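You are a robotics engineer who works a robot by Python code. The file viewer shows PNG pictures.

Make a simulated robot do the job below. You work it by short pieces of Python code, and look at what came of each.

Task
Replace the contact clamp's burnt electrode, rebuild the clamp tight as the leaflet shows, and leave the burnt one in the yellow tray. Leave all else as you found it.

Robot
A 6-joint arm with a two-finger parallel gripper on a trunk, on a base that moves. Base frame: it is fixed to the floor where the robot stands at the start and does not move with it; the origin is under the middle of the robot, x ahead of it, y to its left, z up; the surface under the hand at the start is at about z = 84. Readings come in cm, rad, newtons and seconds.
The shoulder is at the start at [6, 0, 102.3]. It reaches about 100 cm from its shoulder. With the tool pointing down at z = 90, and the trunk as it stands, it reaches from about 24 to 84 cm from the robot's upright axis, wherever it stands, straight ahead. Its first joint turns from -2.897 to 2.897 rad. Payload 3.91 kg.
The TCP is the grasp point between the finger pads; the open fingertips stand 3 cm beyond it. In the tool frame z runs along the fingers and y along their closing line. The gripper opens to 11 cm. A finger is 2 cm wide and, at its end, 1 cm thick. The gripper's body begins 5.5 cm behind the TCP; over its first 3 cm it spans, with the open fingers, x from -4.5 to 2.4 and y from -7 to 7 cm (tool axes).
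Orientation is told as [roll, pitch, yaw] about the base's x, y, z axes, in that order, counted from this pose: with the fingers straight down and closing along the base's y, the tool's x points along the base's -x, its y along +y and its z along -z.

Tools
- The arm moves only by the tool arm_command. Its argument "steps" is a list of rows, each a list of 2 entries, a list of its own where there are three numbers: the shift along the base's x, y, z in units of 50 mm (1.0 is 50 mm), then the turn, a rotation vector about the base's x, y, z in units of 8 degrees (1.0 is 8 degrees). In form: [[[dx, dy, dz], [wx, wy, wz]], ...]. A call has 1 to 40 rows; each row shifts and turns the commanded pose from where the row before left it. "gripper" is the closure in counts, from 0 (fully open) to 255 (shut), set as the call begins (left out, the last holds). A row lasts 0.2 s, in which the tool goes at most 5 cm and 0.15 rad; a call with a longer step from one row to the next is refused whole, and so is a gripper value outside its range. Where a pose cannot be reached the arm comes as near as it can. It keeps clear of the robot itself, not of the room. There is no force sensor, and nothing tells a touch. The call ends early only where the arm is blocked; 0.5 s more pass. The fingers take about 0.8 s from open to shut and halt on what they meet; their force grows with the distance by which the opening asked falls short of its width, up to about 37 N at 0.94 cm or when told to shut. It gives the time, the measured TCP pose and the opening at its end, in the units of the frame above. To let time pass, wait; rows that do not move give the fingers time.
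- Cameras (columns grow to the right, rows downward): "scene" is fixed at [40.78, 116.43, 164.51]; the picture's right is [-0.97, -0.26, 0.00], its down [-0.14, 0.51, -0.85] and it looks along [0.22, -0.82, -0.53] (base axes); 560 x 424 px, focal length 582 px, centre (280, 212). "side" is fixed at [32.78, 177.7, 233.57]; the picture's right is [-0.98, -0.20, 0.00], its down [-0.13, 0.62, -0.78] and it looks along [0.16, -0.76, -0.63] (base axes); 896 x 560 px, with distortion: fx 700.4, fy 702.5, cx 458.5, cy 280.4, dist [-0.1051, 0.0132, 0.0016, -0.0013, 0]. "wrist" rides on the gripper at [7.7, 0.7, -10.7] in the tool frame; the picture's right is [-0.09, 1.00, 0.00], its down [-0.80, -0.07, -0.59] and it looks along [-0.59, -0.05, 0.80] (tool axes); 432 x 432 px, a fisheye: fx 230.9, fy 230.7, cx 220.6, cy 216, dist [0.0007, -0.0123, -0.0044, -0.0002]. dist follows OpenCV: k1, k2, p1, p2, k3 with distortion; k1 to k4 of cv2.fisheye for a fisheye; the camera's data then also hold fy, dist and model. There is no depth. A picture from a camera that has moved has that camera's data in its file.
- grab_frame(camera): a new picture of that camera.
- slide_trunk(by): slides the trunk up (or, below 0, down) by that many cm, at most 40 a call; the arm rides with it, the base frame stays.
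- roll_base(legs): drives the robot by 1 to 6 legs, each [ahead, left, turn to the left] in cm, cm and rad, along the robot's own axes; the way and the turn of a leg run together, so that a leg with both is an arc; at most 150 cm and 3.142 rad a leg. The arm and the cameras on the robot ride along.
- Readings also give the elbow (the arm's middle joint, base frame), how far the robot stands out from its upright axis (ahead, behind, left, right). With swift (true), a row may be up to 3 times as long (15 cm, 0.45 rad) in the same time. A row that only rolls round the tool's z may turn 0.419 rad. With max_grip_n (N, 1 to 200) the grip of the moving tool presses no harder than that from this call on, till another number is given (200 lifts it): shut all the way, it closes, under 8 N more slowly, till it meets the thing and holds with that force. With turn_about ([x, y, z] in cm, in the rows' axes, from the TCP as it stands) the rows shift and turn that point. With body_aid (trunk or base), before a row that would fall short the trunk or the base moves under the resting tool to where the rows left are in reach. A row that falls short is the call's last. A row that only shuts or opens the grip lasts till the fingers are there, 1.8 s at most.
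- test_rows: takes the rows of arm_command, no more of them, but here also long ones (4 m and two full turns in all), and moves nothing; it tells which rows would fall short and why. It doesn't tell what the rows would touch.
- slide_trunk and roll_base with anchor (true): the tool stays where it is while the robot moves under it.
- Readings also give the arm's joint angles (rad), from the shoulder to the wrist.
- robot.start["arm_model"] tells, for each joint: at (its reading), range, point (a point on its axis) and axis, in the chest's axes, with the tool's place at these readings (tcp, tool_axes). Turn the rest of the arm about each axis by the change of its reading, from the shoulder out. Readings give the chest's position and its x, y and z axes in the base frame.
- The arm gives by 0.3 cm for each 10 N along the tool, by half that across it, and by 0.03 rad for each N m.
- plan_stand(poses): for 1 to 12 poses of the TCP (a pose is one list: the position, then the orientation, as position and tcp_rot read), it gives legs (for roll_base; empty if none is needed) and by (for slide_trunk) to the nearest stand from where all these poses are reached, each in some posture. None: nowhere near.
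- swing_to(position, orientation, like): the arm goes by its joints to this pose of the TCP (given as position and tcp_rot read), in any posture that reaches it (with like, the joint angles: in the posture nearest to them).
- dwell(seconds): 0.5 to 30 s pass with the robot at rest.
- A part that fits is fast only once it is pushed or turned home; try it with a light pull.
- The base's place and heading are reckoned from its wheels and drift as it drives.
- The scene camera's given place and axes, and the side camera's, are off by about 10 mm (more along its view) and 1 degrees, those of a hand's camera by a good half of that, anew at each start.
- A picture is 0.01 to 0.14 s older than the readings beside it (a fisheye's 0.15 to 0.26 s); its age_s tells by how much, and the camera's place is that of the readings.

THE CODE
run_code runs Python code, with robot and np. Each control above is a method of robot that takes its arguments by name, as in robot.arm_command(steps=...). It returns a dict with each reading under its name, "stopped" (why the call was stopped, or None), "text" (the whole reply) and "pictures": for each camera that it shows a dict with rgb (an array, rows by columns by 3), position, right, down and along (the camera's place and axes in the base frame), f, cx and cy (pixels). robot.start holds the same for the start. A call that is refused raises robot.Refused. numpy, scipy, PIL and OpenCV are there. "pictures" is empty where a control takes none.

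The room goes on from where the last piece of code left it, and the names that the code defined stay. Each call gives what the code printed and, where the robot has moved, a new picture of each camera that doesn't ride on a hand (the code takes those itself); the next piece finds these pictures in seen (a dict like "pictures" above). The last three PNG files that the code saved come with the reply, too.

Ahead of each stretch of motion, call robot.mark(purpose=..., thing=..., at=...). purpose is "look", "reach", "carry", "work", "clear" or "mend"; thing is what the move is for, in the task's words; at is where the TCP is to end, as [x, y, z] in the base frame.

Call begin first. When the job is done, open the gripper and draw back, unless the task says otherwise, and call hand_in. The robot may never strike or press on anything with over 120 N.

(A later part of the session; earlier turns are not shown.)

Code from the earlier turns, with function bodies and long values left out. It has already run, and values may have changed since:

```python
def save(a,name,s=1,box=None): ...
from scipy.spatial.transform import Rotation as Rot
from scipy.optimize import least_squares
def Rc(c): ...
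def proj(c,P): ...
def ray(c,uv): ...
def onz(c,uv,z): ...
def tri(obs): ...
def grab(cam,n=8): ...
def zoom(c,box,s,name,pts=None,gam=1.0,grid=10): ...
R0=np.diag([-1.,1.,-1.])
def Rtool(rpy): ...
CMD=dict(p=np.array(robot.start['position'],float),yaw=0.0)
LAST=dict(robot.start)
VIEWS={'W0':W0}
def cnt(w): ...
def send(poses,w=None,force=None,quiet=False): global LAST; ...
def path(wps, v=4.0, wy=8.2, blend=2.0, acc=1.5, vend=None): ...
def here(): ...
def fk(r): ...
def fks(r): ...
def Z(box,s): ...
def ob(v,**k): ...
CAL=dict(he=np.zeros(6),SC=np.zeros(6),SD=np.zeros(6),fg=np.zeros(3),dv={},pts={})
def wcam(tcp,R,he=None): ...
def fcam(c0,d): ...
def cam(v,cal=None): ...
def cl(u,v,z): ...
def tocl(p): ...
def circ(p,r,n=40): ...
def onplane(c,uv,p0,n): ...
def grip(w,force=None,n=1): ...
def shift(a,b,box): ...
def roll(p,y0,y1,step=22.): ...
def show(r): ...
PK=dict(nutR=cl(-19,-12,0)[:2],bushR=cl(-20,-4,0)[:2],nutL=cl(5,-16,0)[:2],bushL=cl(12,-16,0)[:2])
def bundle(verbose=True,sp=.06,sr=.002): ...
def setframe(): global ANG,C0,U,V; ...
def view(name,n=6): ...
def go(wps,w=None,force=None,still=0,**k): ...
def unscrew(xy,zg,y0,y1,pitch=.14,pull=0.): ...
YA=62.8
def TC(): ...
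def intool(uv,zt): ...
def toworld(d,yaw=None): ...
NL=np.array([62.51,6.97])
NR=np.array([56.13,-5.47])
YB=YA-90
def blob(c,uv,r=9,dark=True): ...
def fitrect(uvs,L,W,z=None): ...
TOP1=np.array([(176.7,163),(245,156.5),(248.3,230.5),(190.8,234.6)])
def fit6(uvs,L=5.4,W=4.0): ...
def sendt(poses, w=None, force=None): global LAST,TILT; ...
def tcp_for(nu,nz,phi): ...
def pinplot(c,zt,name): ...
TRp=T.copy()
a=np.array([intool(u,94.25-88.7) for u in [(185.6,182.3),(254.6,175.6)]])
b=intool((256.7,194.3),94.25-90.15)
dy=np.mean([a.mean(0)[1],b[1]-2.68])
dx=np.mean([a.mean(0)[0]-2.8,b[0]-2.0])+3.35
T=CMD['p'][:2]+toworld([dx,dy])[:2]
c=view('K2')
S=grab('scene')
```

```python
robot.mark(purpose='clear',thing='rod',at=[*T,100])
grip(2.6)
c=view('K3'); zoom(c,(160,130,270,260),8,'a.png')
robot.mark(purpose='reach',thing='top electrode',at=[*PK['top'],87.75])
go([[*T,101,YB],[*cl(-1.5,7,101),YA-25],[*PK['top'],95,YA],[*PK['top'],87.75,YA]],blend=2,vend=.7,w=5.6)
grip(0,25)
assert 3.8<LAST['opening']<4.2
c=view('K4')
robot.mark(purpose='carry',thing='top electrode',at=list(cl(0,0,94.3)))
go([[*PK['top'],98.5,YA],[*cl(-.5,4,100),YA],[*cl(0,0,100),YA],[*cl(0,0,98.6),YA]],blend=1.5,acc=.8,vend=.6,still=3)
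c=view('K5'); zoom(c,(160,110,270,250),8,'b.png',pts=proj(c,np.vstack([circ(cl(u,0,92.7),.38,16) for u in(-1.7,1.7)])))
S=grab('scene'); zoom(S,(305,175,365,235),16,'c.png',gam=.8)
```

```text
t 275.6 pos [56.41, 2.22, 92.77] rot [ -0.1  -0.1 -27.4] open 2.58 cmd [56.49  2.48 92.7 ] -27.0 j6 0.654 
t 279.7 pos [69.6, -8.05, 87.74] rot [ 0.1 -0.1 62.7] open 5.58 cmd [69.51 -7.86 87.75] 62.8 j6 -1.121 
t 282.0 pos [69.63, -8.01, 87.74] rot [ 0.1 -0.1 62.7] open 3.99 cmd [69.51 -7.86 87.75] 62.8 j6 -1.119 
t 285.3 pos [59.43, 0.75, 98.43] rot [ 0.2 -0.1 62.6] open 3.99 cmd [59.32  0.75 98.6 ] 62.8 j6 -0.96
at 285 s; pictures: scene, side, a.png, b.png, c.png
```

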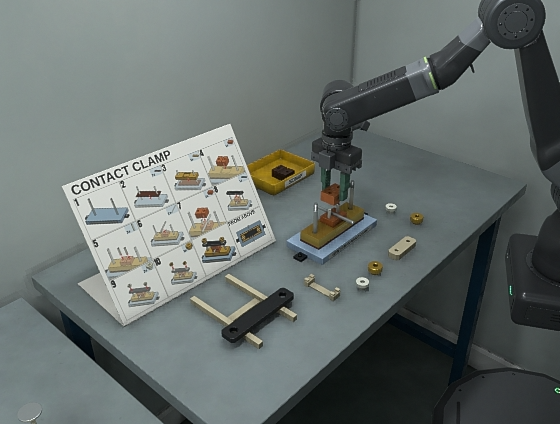

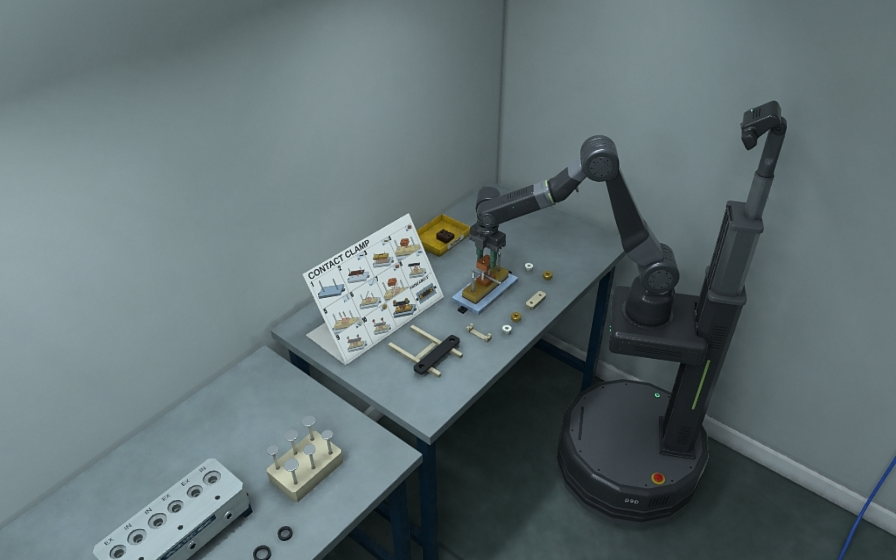

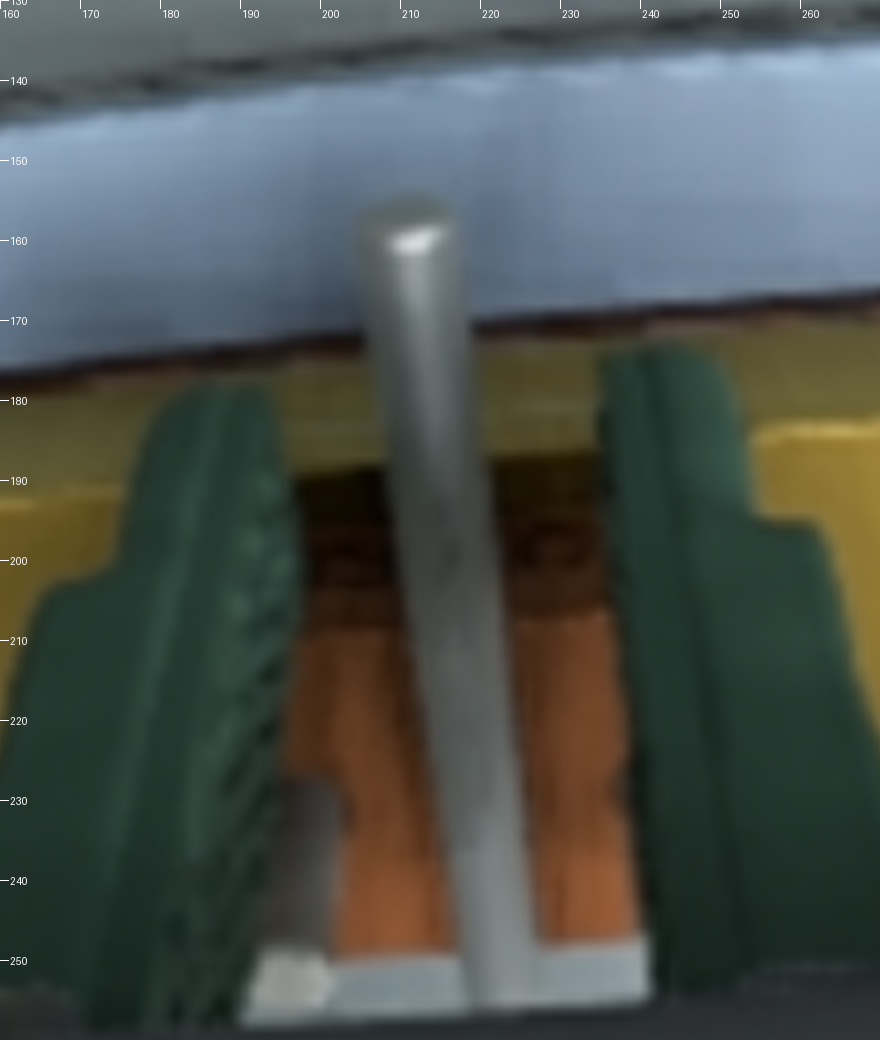

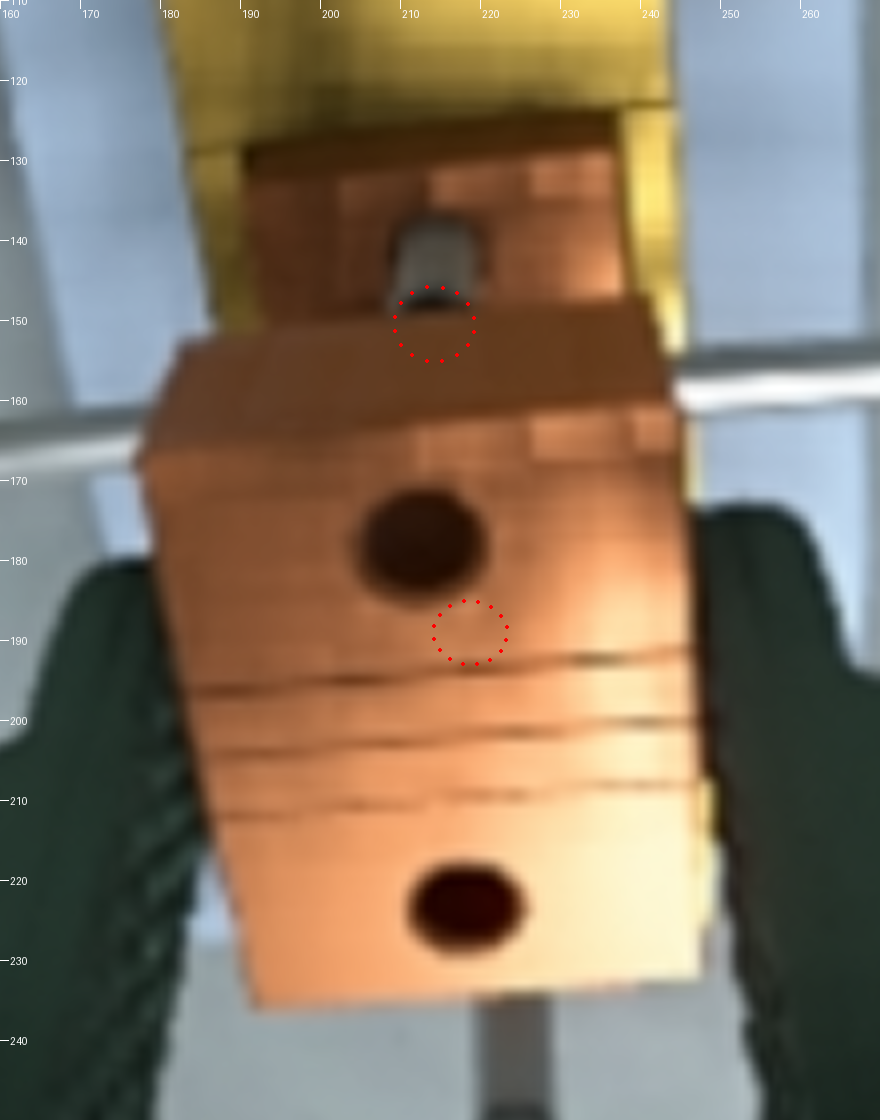

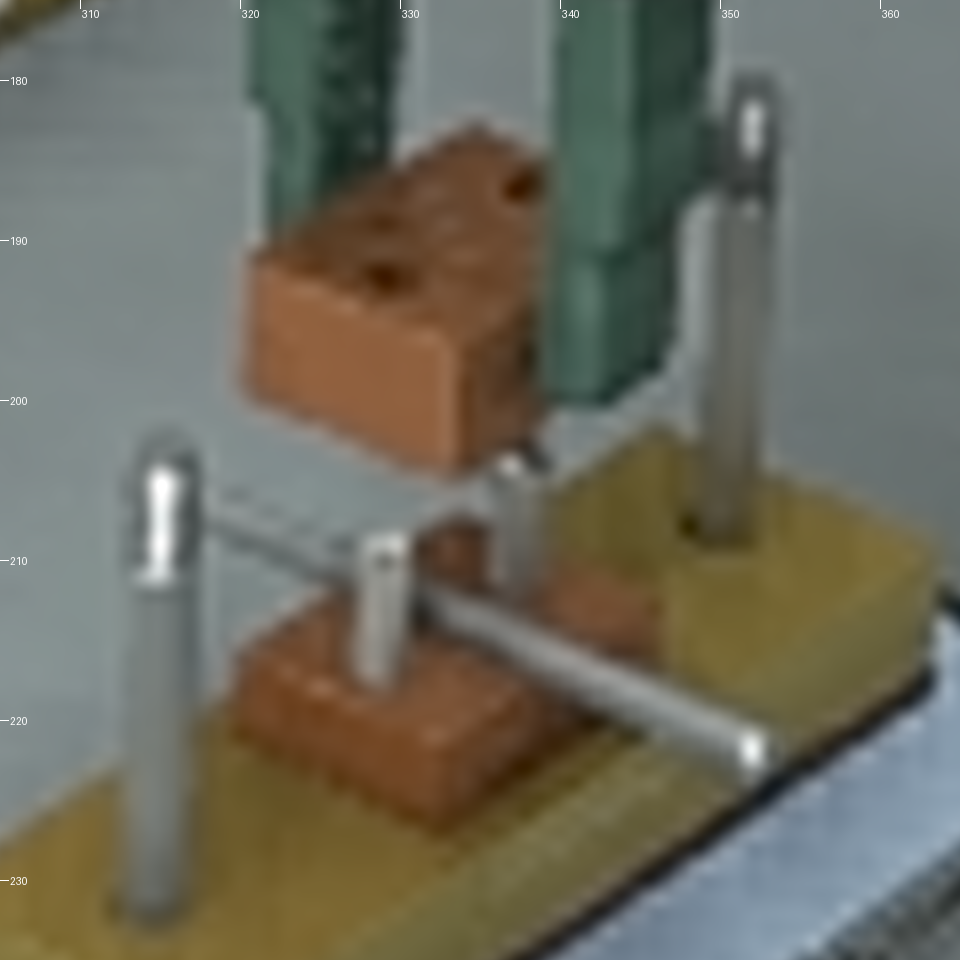

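```python
for nm,q in dict(K5=np.array([(176.6,167),(245,160.3),(247.8,232.5),(191.5,236.3)]),TOP1=TOP1).items():
    x,e,T_=fit6(q); print(nm,np.round(x[:3],2),np.round(np.degrees(x[3:]),1),round(e,2),'holes at bottom',np.round(T_(x,np.array([[1.7,0,2.2],[-1.7,0,2.2]])),2).tolist(),fitrect(q,5.4,4.0))
for v,gs in dict(K5=[(212.5,178.3),(218.3,223.4)],E3=[(213,176),(218.5,222.5)]).items():
    print(v,[np.round(intool(blob(cam(v),g,11)[0],1.4),2) for g in gs])
print('J8 pins',[np.round(intool(u,93.78-92.7),2) for u in [(216.4,204.3),(221.1,243.4)]],'holes',[np.round(intool(u,93.78-90.15),2) for u in [(217.3,186.5),(221.6,224.5)]])
print('J8 edge',[np.round(intool(u,93.78-90.15),2) for u in [(186.8,177.3),(243.3,171.5)]],'seam',[np.round(intool(u,93.78-88.7),2) for u in [(178.3,167.2),(252.8,160.5)]])
zt=98.52
print('K5 edge',[np.round(intool(u,zt-90.15),2) for u in [(190.5,133.6),(237.2,128.8)]],'seam',[np.round(intool(u,zt-88.7),2) for u in [(183.3,129.2),(244.7,122.7)]])
print('E1 seam',[np.round(intool(u,94.35-88.7),2) for u in [(174.7,142),(250.8,135.3)]],'E1 pins',[np.round(intool(u,94.35-92.7),2) for u in [(212.6,173.2),(218,218.8)]])
print('G0 pins',[np.round(intool(u,97.04-92.7),2) for u in [(211.4,136),(216.8,179.3)]])
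```

```text
K5 [-0.19 -0.03  1.55] [-0.3  0. ] 0.11 holes at bottom [[1.5, -0.03, 3.76], [-1.9, -0.03, 3.74]] (array([-0.183, -0.03 ,  0.024,  1.532]), 0.13)
TOP1 [ 0.02 -0.01  1.57] [-1.8  0.1] 0.17 holes at bottom [[1.65, -0.01, 3.82], [-1.75, -0.02, 3.71]] (array([ 0.082, -0.003,  0.183,  1.45 ]), 0.4)
K5 [array([ 1.63, -0.01,  1.4 ]), array([-1.78, -0.02,  1.4 ])]
E3 [array([1.74, 0.01, 1.4 ]), array([-1.71, -0.  ,  1.4 ])]
J8 pins [array([-0.04,  0.06,  1.08]), array([-3.33,  0.04,  1.08])] holes [array([-0.21,  0.08,  3.63]), array([-3.67,  0.07,  3.63])]
J8 edge [array([ 0.75, -1.97,  3.63]), array([0.81, 1.98, 3.63])] seam [array([ 0.97, -2.77,  5.08]), array([0.96, 2.83, 5.08])]
K5 edge [array([ 2.58, -1.95,  8.37]), array([2.6 , 2.  , 8.37])] seam [array([ 2.7 , -2.77,  9.82]), array([2.75, 2.79, 9.82])]
E1 seam [array([ 2.82, -2.81,  5.65]), array([2.76, 2.82, 5.65])] E1 pins [array([1.82, 0.02, 1.65]), array([-1.59, -0.  ,  1.65])]
G0 pins [array([3.33, 0.04, 4.34]), array([0.01, 0.06, 4.34])]
at 285 s; pictures: none, as the robot has not moved
```

```python
T=CMD['p'][:2]+toworld([0.10,0.04])[:2]
go([[*T,96.95,YA]],v=.8,acc=.6,vend=.4,still=3)
c=view('K6'); zoom(c,(165,115,260,175),11,'b.png',grid=5)
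```

```text
t 286.7 pos [59.31, 0.63, 96.93] rot [ 0.2 -0.1 62.6] open 3.99 cmd [59.24  0.68 96.95] 62.8 j6 -0.962
at 287 s; pictures: scene, side, b.png
```

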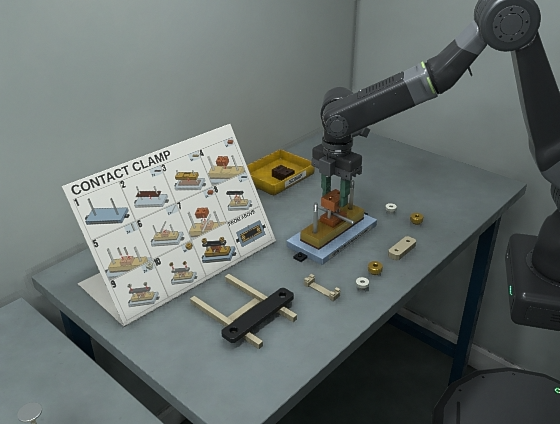

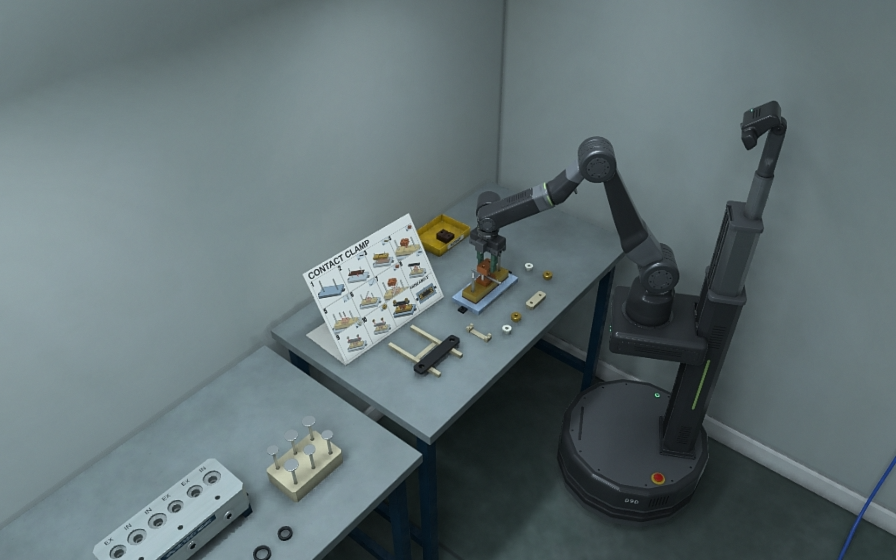

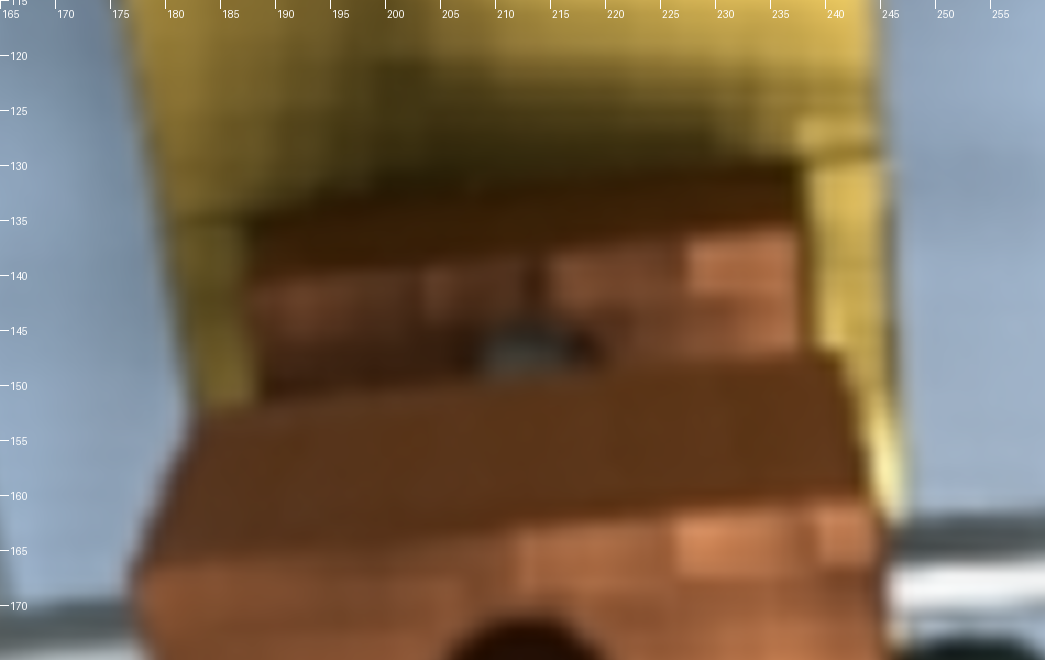

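```python
zt=96.94
e_=np.array([intool(u,zt-90.15) for u in [(187.3,140.9),(237.5,135.8)]]); s_=np.array([intool(u,zt-88.7) for u in [(180.2,135.2),(245.6,128.7)]]); print(e_,s_)
dx=(s_.mean(0)[0]-2.805)-(-0.195); dy=(e_.mean(0)[1]+s_.mean(0)[1])/2+0.02; print(dx,dy)
T=CMD['p'][:2]+toworld([dx*.7,dy*.7])[:2]
if abs(dx)<.13 and abs(dy)<.13:
    go([[*T,96.7,YA],[*T,95.9,YA]],v=.35,acc=.4,vend=.3,blend=.05,still=2); print(fks(LAST))
    c=view('K7'); zoom(c,(160,110,270,250),8,'b.png')
```

```text
[[ 2.4368815  -2.05240992  6.79      ]
 [ 2.45132009  1.90481394  6.79      ]] [[ 2.59219156 -2.82881674  8.24      ]
 [ 2.59720089  2.69963056  8.24      ]]
-0.015303774043706142 -0.049195538292043275
t 288.0 pos [59.34, 0.65, 95.89] rot [ 0.2 -0.1 62.6] open 3.99 cmd [59.27  0.67 95.9 ] 62.8 j6 -0.962 
(array([59.22,  0.73, 95.95]), array([ 0.23,  0.04, 62.66]))
at 288 s; pictures: scene, side, b.png
```

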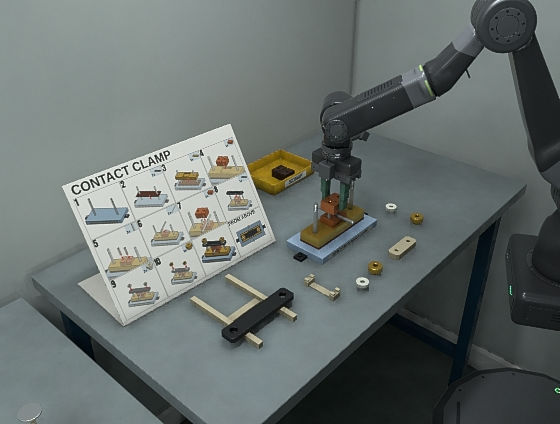

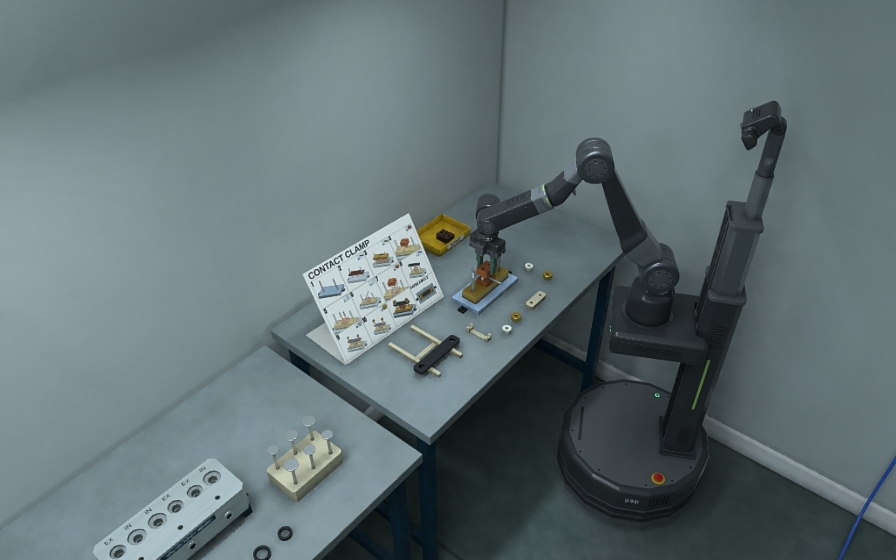

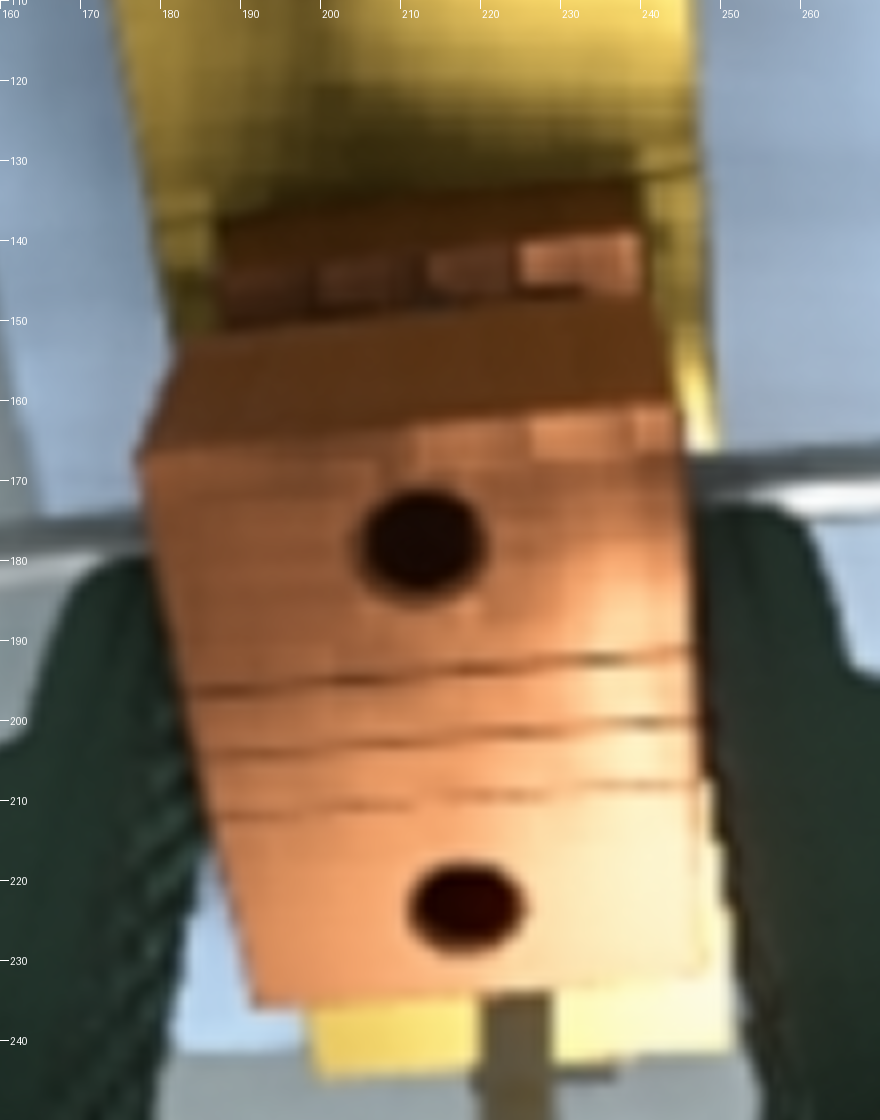

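```python
go([[*T,94.1,YA]],v=.7,acc=.5,vend=.3,still=2); print(fks(LAST))
c=view('K8'); zoom(c,(130,100,310,260),6,'a.png')
S=grab('scene'); zoom(S,(305,180,365,240),16,'c.png',gam=.8)
```

```text
t 289.5 pos [59.27, 0.6, 94.3] rot [ 0.2 -0.2 62.6] open 3.99 cmd [59.27  0.67 94.1 ] 62.8 j6 -0.963 
(array([59.27,  0.79, 94.41]), array([-0.01, -0.23, 62.66]))
at 290 s; pictures: scene, side, a.png, c.png
```

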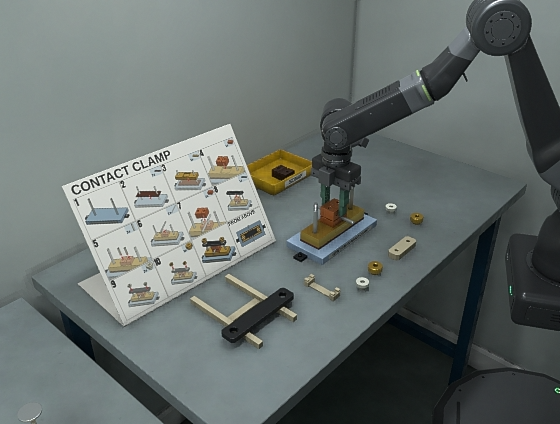

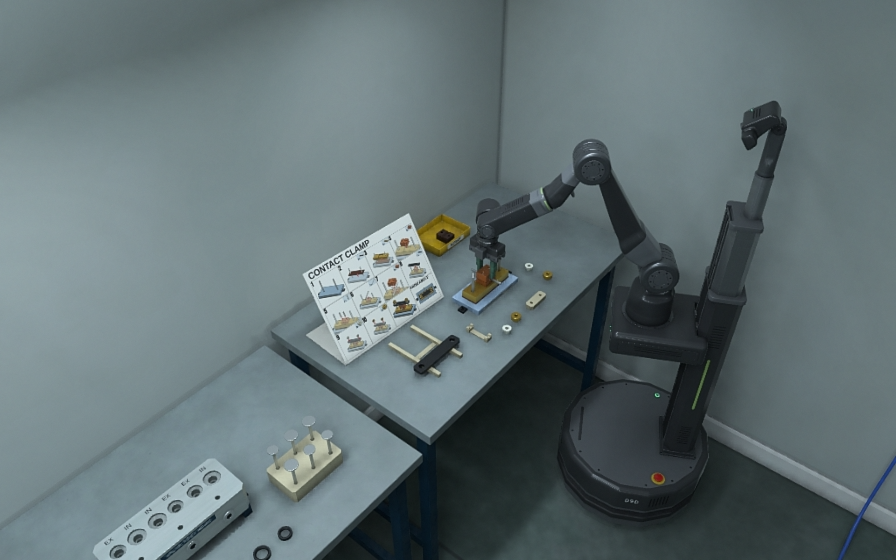

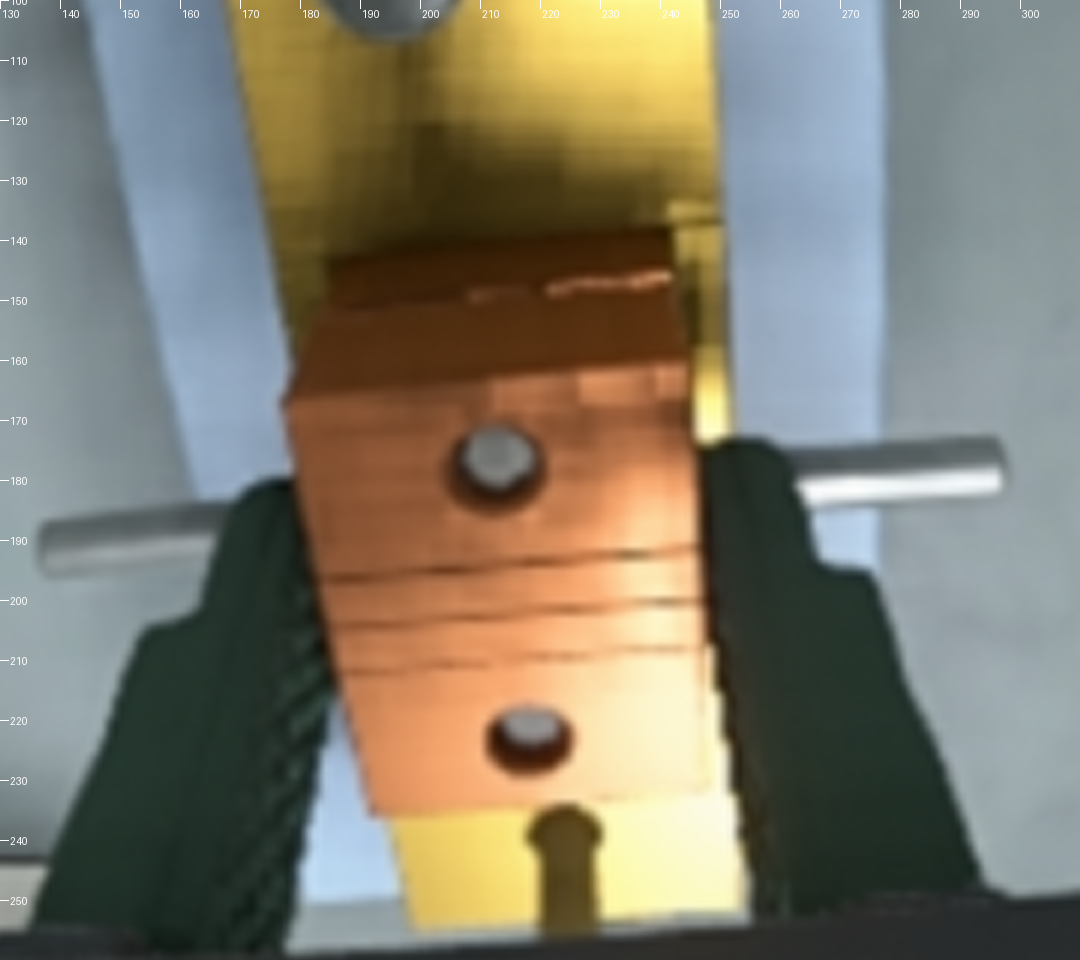

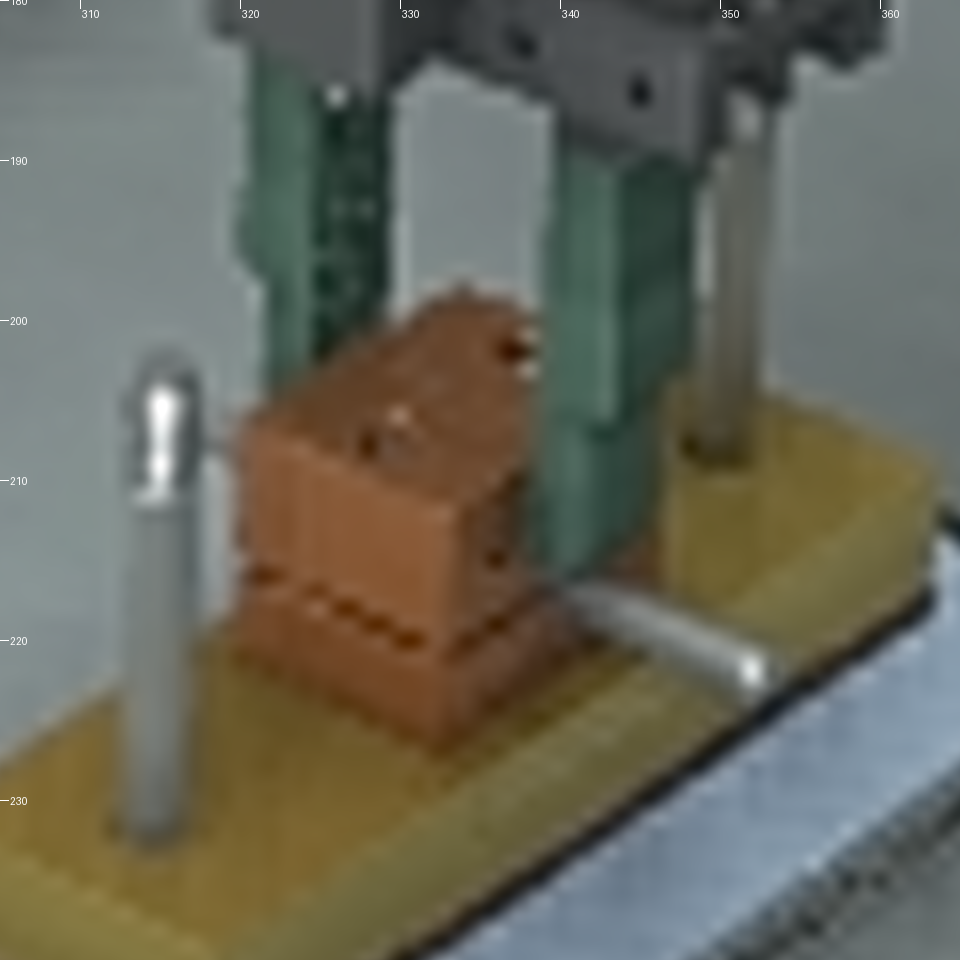

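```python
robot.mark(purpose='clear',thing='top electrode',at=[*T,101])
grip(5.5)
c=view('K9')
robot.mark(purpose='reach',thing='clamp bar',at=[*PK['bar'],88.65])
go([[*T,102,YA],[*cl(20,-4.5,101.8),YA],[*PK['bar'],95,YA],[*PK['bar'],88.65,YA]],blend=2,vend=.7)
grip(0,30)
assert 3.3<LAST['opening']<3.8
c=view('M0')
robot.mark(purpose='carry',thing='clamp bar',at=list(cl(0,0,96.3)))
go([[*PK['bar'],96,YA],[*cl(22,-5,102.8),YA],[*cl(0,0,102.8),YA],[*cl(0,0,100.7),YA]],blend=1.6,acc=.8,vend=.6,still=3)
c=view('M1'); zoom(c,(140,10,290,260),5,'a.png',pts=proj(c,np.vstack([circ([*NR,96.6],.5,20),circ([*NL,96.6],.5,20)])))
S=grab('scene'); zoom(S,(295,160,375,235),14,'c.png',gam=.8)
```

```text
t 290.3 pos [59.21, 0.67, 94.01] rot [ 0.2 -0.2 62.6] open 5.52 cmd [59.27  0.67 94.1 ] 62.8 j6 -0.965 
t 294.5 pos [68.16, 34.28, 88.54] rot [ 0.1  0.1 62.6] open 5.52 cmd [68.15 34.33 88.65] 62.8 j6 -0.499 
t 295.7 pos [68.3, 34.23, 88.68] rot [-0.2  0.1 62.7] open 3.6 cmd [68.15 34.33 88.65] 62.8 j6 -0.499 
t 300.4 pos [59.38, 0.68, 100.88] rot [-0.2  0.  62.7] open 3.6 cmd [ 59.32   0.75 100.7 ] 62.8 j6 -0.958
at 300 s; pictures: scene, side, a.png, c.png
```

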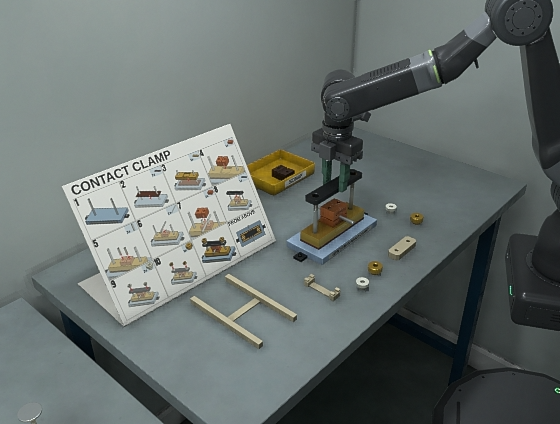

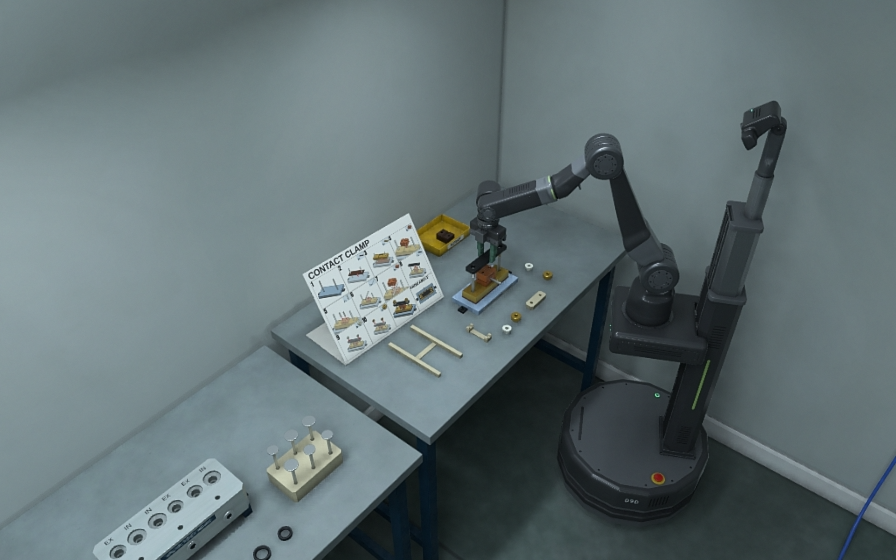

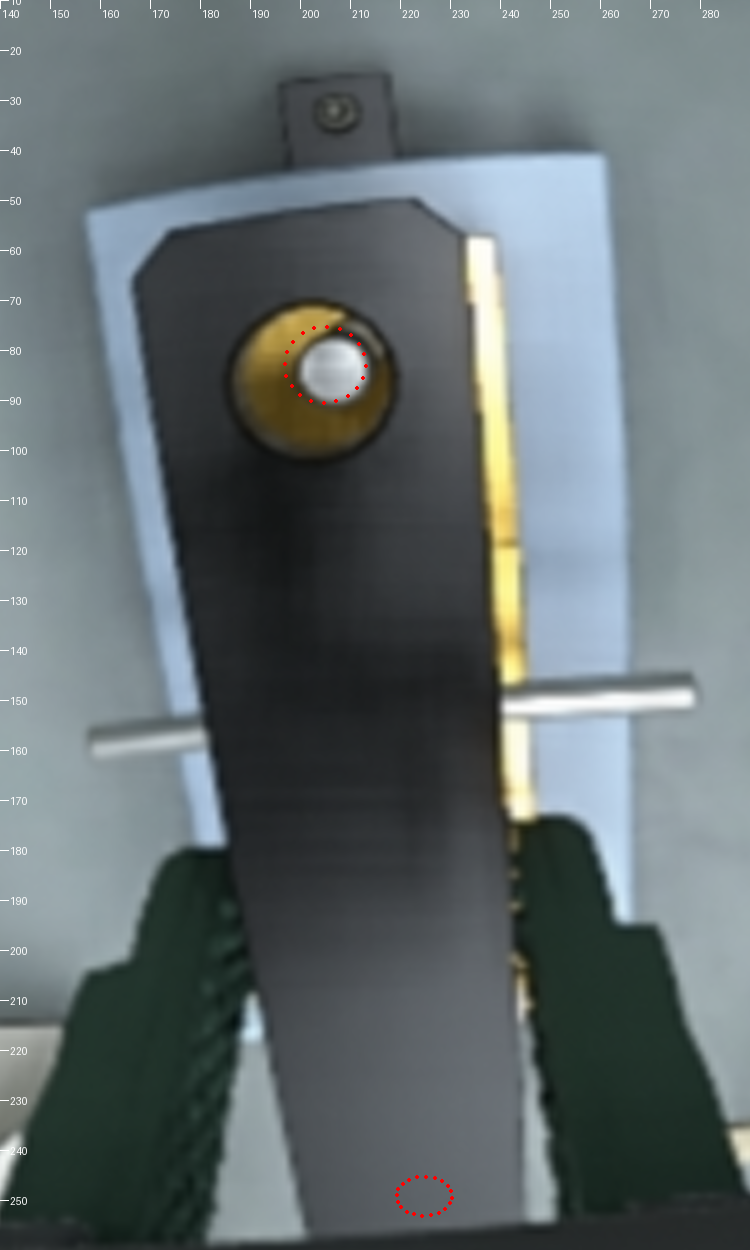

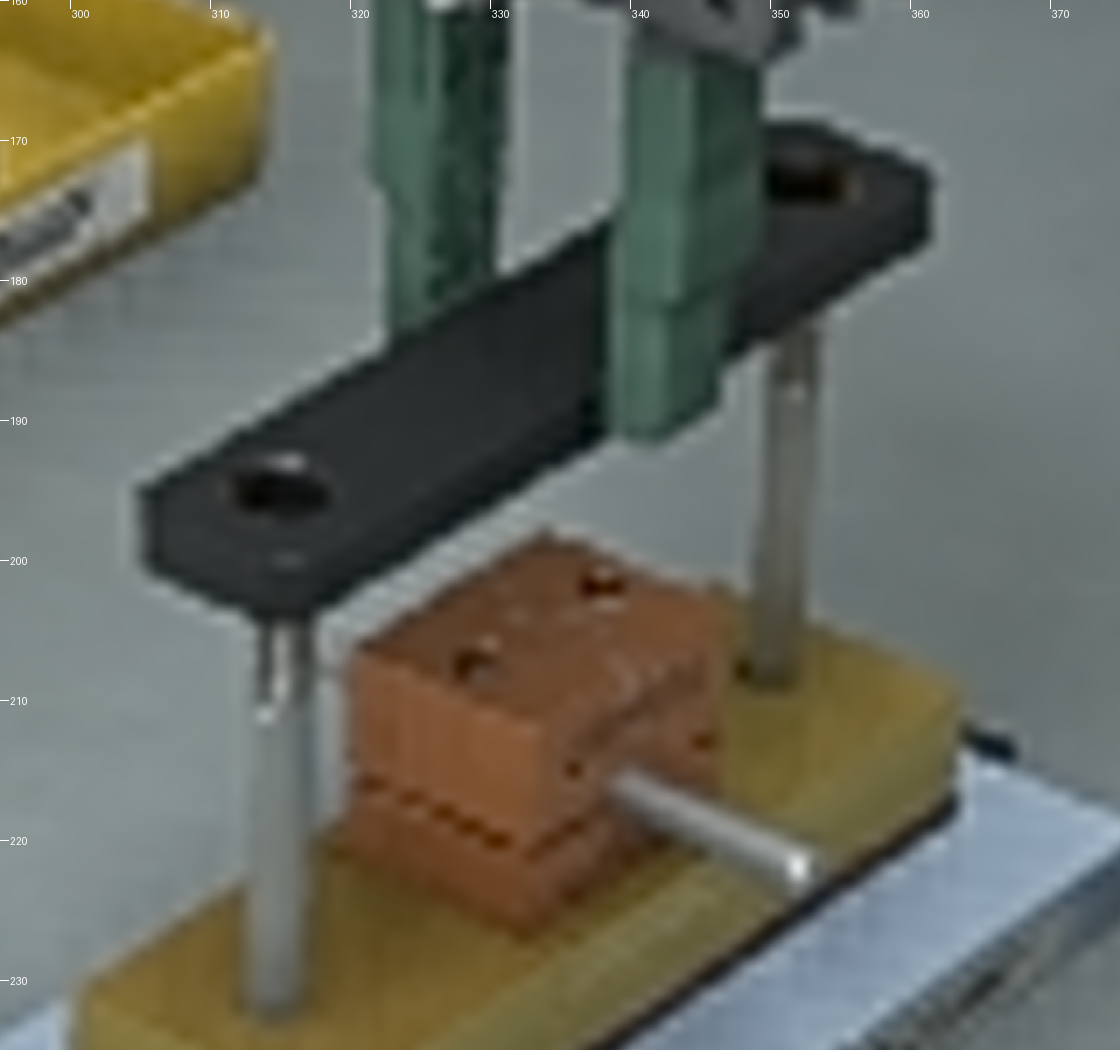

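```python
def pnp(v,ob_):
    c=VIEWS[v]; P=CAL['pts']
    def pose(x): return c['tcp']+x[:3],Rot.from_rotvec(x[3:]).as_matrix()@Rtool(c['rot'])
    def f(x):
        k=wcam(*pose(x)); return np.r_[((proj(k,[P[n] for n in ob_])-list(ob_.values()))/.4).ravel(),x/[.2,.2,.08,.002,.002,.006]]
    s=least_squares(f,np.zeros(6)); p,R=pose(s.x)
    print(v,'tcp',np.round(p,2),tocl(p),'rot',np.round(Rot.from_matrix(R@R0).as_euler('xyz',degrees=True),2),'res',np.round(np.abs(s.fun[:-6]).max()*.4,2)); return p,R
z=Z((140,10),5)
p,R=pnp('M1',dict(scr=z(336,111),bFR=z(85,212),bNR=z(607,153),yNR=z(495,235),studR=z(333,371)))
zb=2.3
hole=intool(z(311,383),zb); print('hole',hole,'stud',intool(z(333,371),100.8-96.6))
Lft=[intool(z(*q),zb) for q in [(133,283),(228,850),(306,1238)]]; Rgt=[intool(z(*q),zb) for q in [(467,237),(504,790),(525,1222)]]
print(np.round(Lft,2),np.round(Rgt,2))
print('rod',intool(z(696,690),100.8-90.55),intool(z(89,743),100.8-90.55))
zoom(VIEWS['M1'],(175,60,230,115),18,'a.png',gam=.6,grid=5)
```

```text
M1 tcp [ 59.44   0.61 100.83] [ -0.07   0.17 100.83] rot [-0.08  0.06 62.68] res 0.57
hole [ 6.87951813 -0.0197675   2.3       ] stud [6.87967958 0.12178804 4.2       ]
[[ 8.33 -1.79  2.3 ]
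 [ 1.21 -1.8   2.3 ]
 [-5.92 -1.83  2.3 ]] [[ 8.38  1.79  2.3 ]
 [ 1.7   1.74  2.3 ]
 [-5.9   1.76  2.3 ]]
rod [-0.07021542  6.07835696 10.25      ] [-0.02379321 -5.88572143 10.25      ]
at 300 s; pictures: a.png
```

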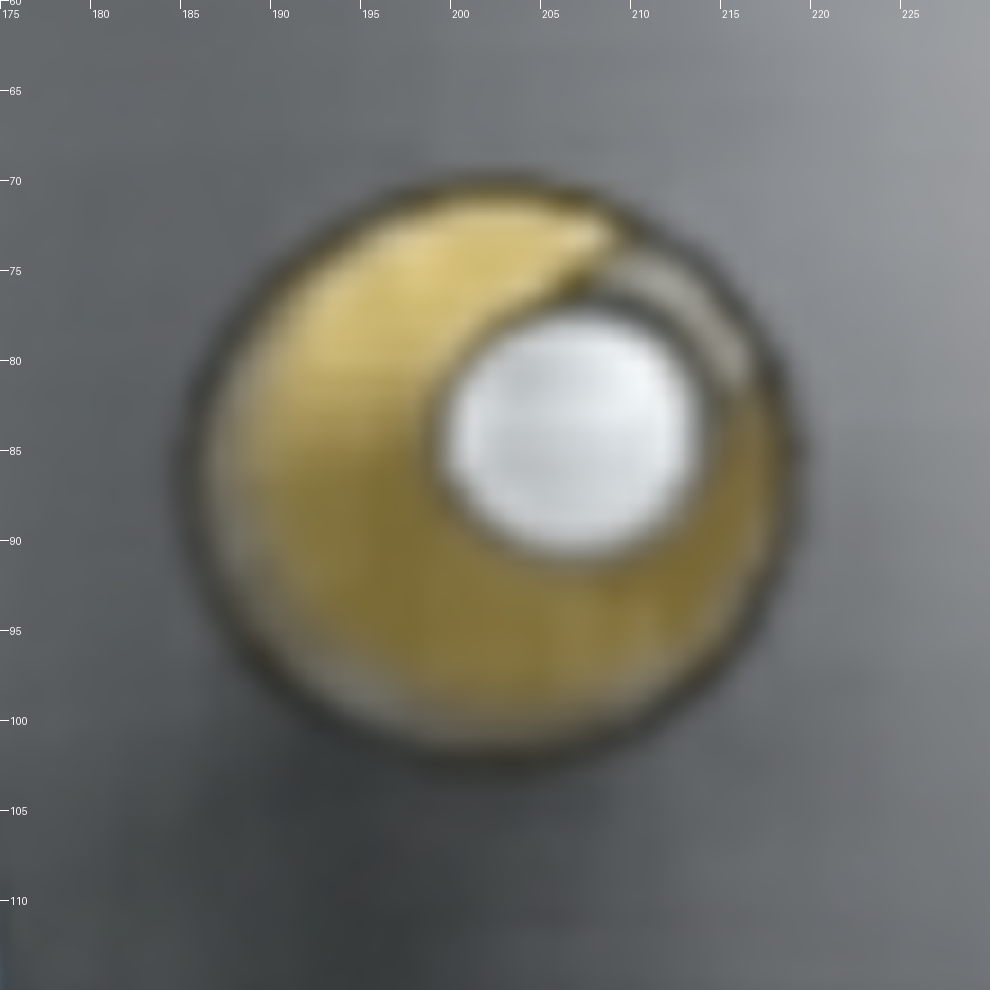

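```python
T=CMD['p'][:2]+toworld([0.0,0.15])[:2]; YC=YA+.25
go([[*T,99.9,YC],[*T,96.65,YC]],v=1.2,acc=.6,vend=.4,blend=.3,still=3)
c=view('M2'); zoom(c,(130,10,300,260),5,'a.png'); zoom(c,(175,60,230,115),18,'b.png',gam=.6,grid=5)
S=grab('scene'); zoom(S,(295,165,375,235),14,'c.png',gam=.7)
```

```text
t 302.3 pos [59.3, 0.73, 96.57] rot [-0.2  0.  62.7] open 3.6 cmd [59.19  0.82 96.65] 63.0 j6 -0.958
at 302 s; pictures: scene, side, a.png, b.png, c.png
```

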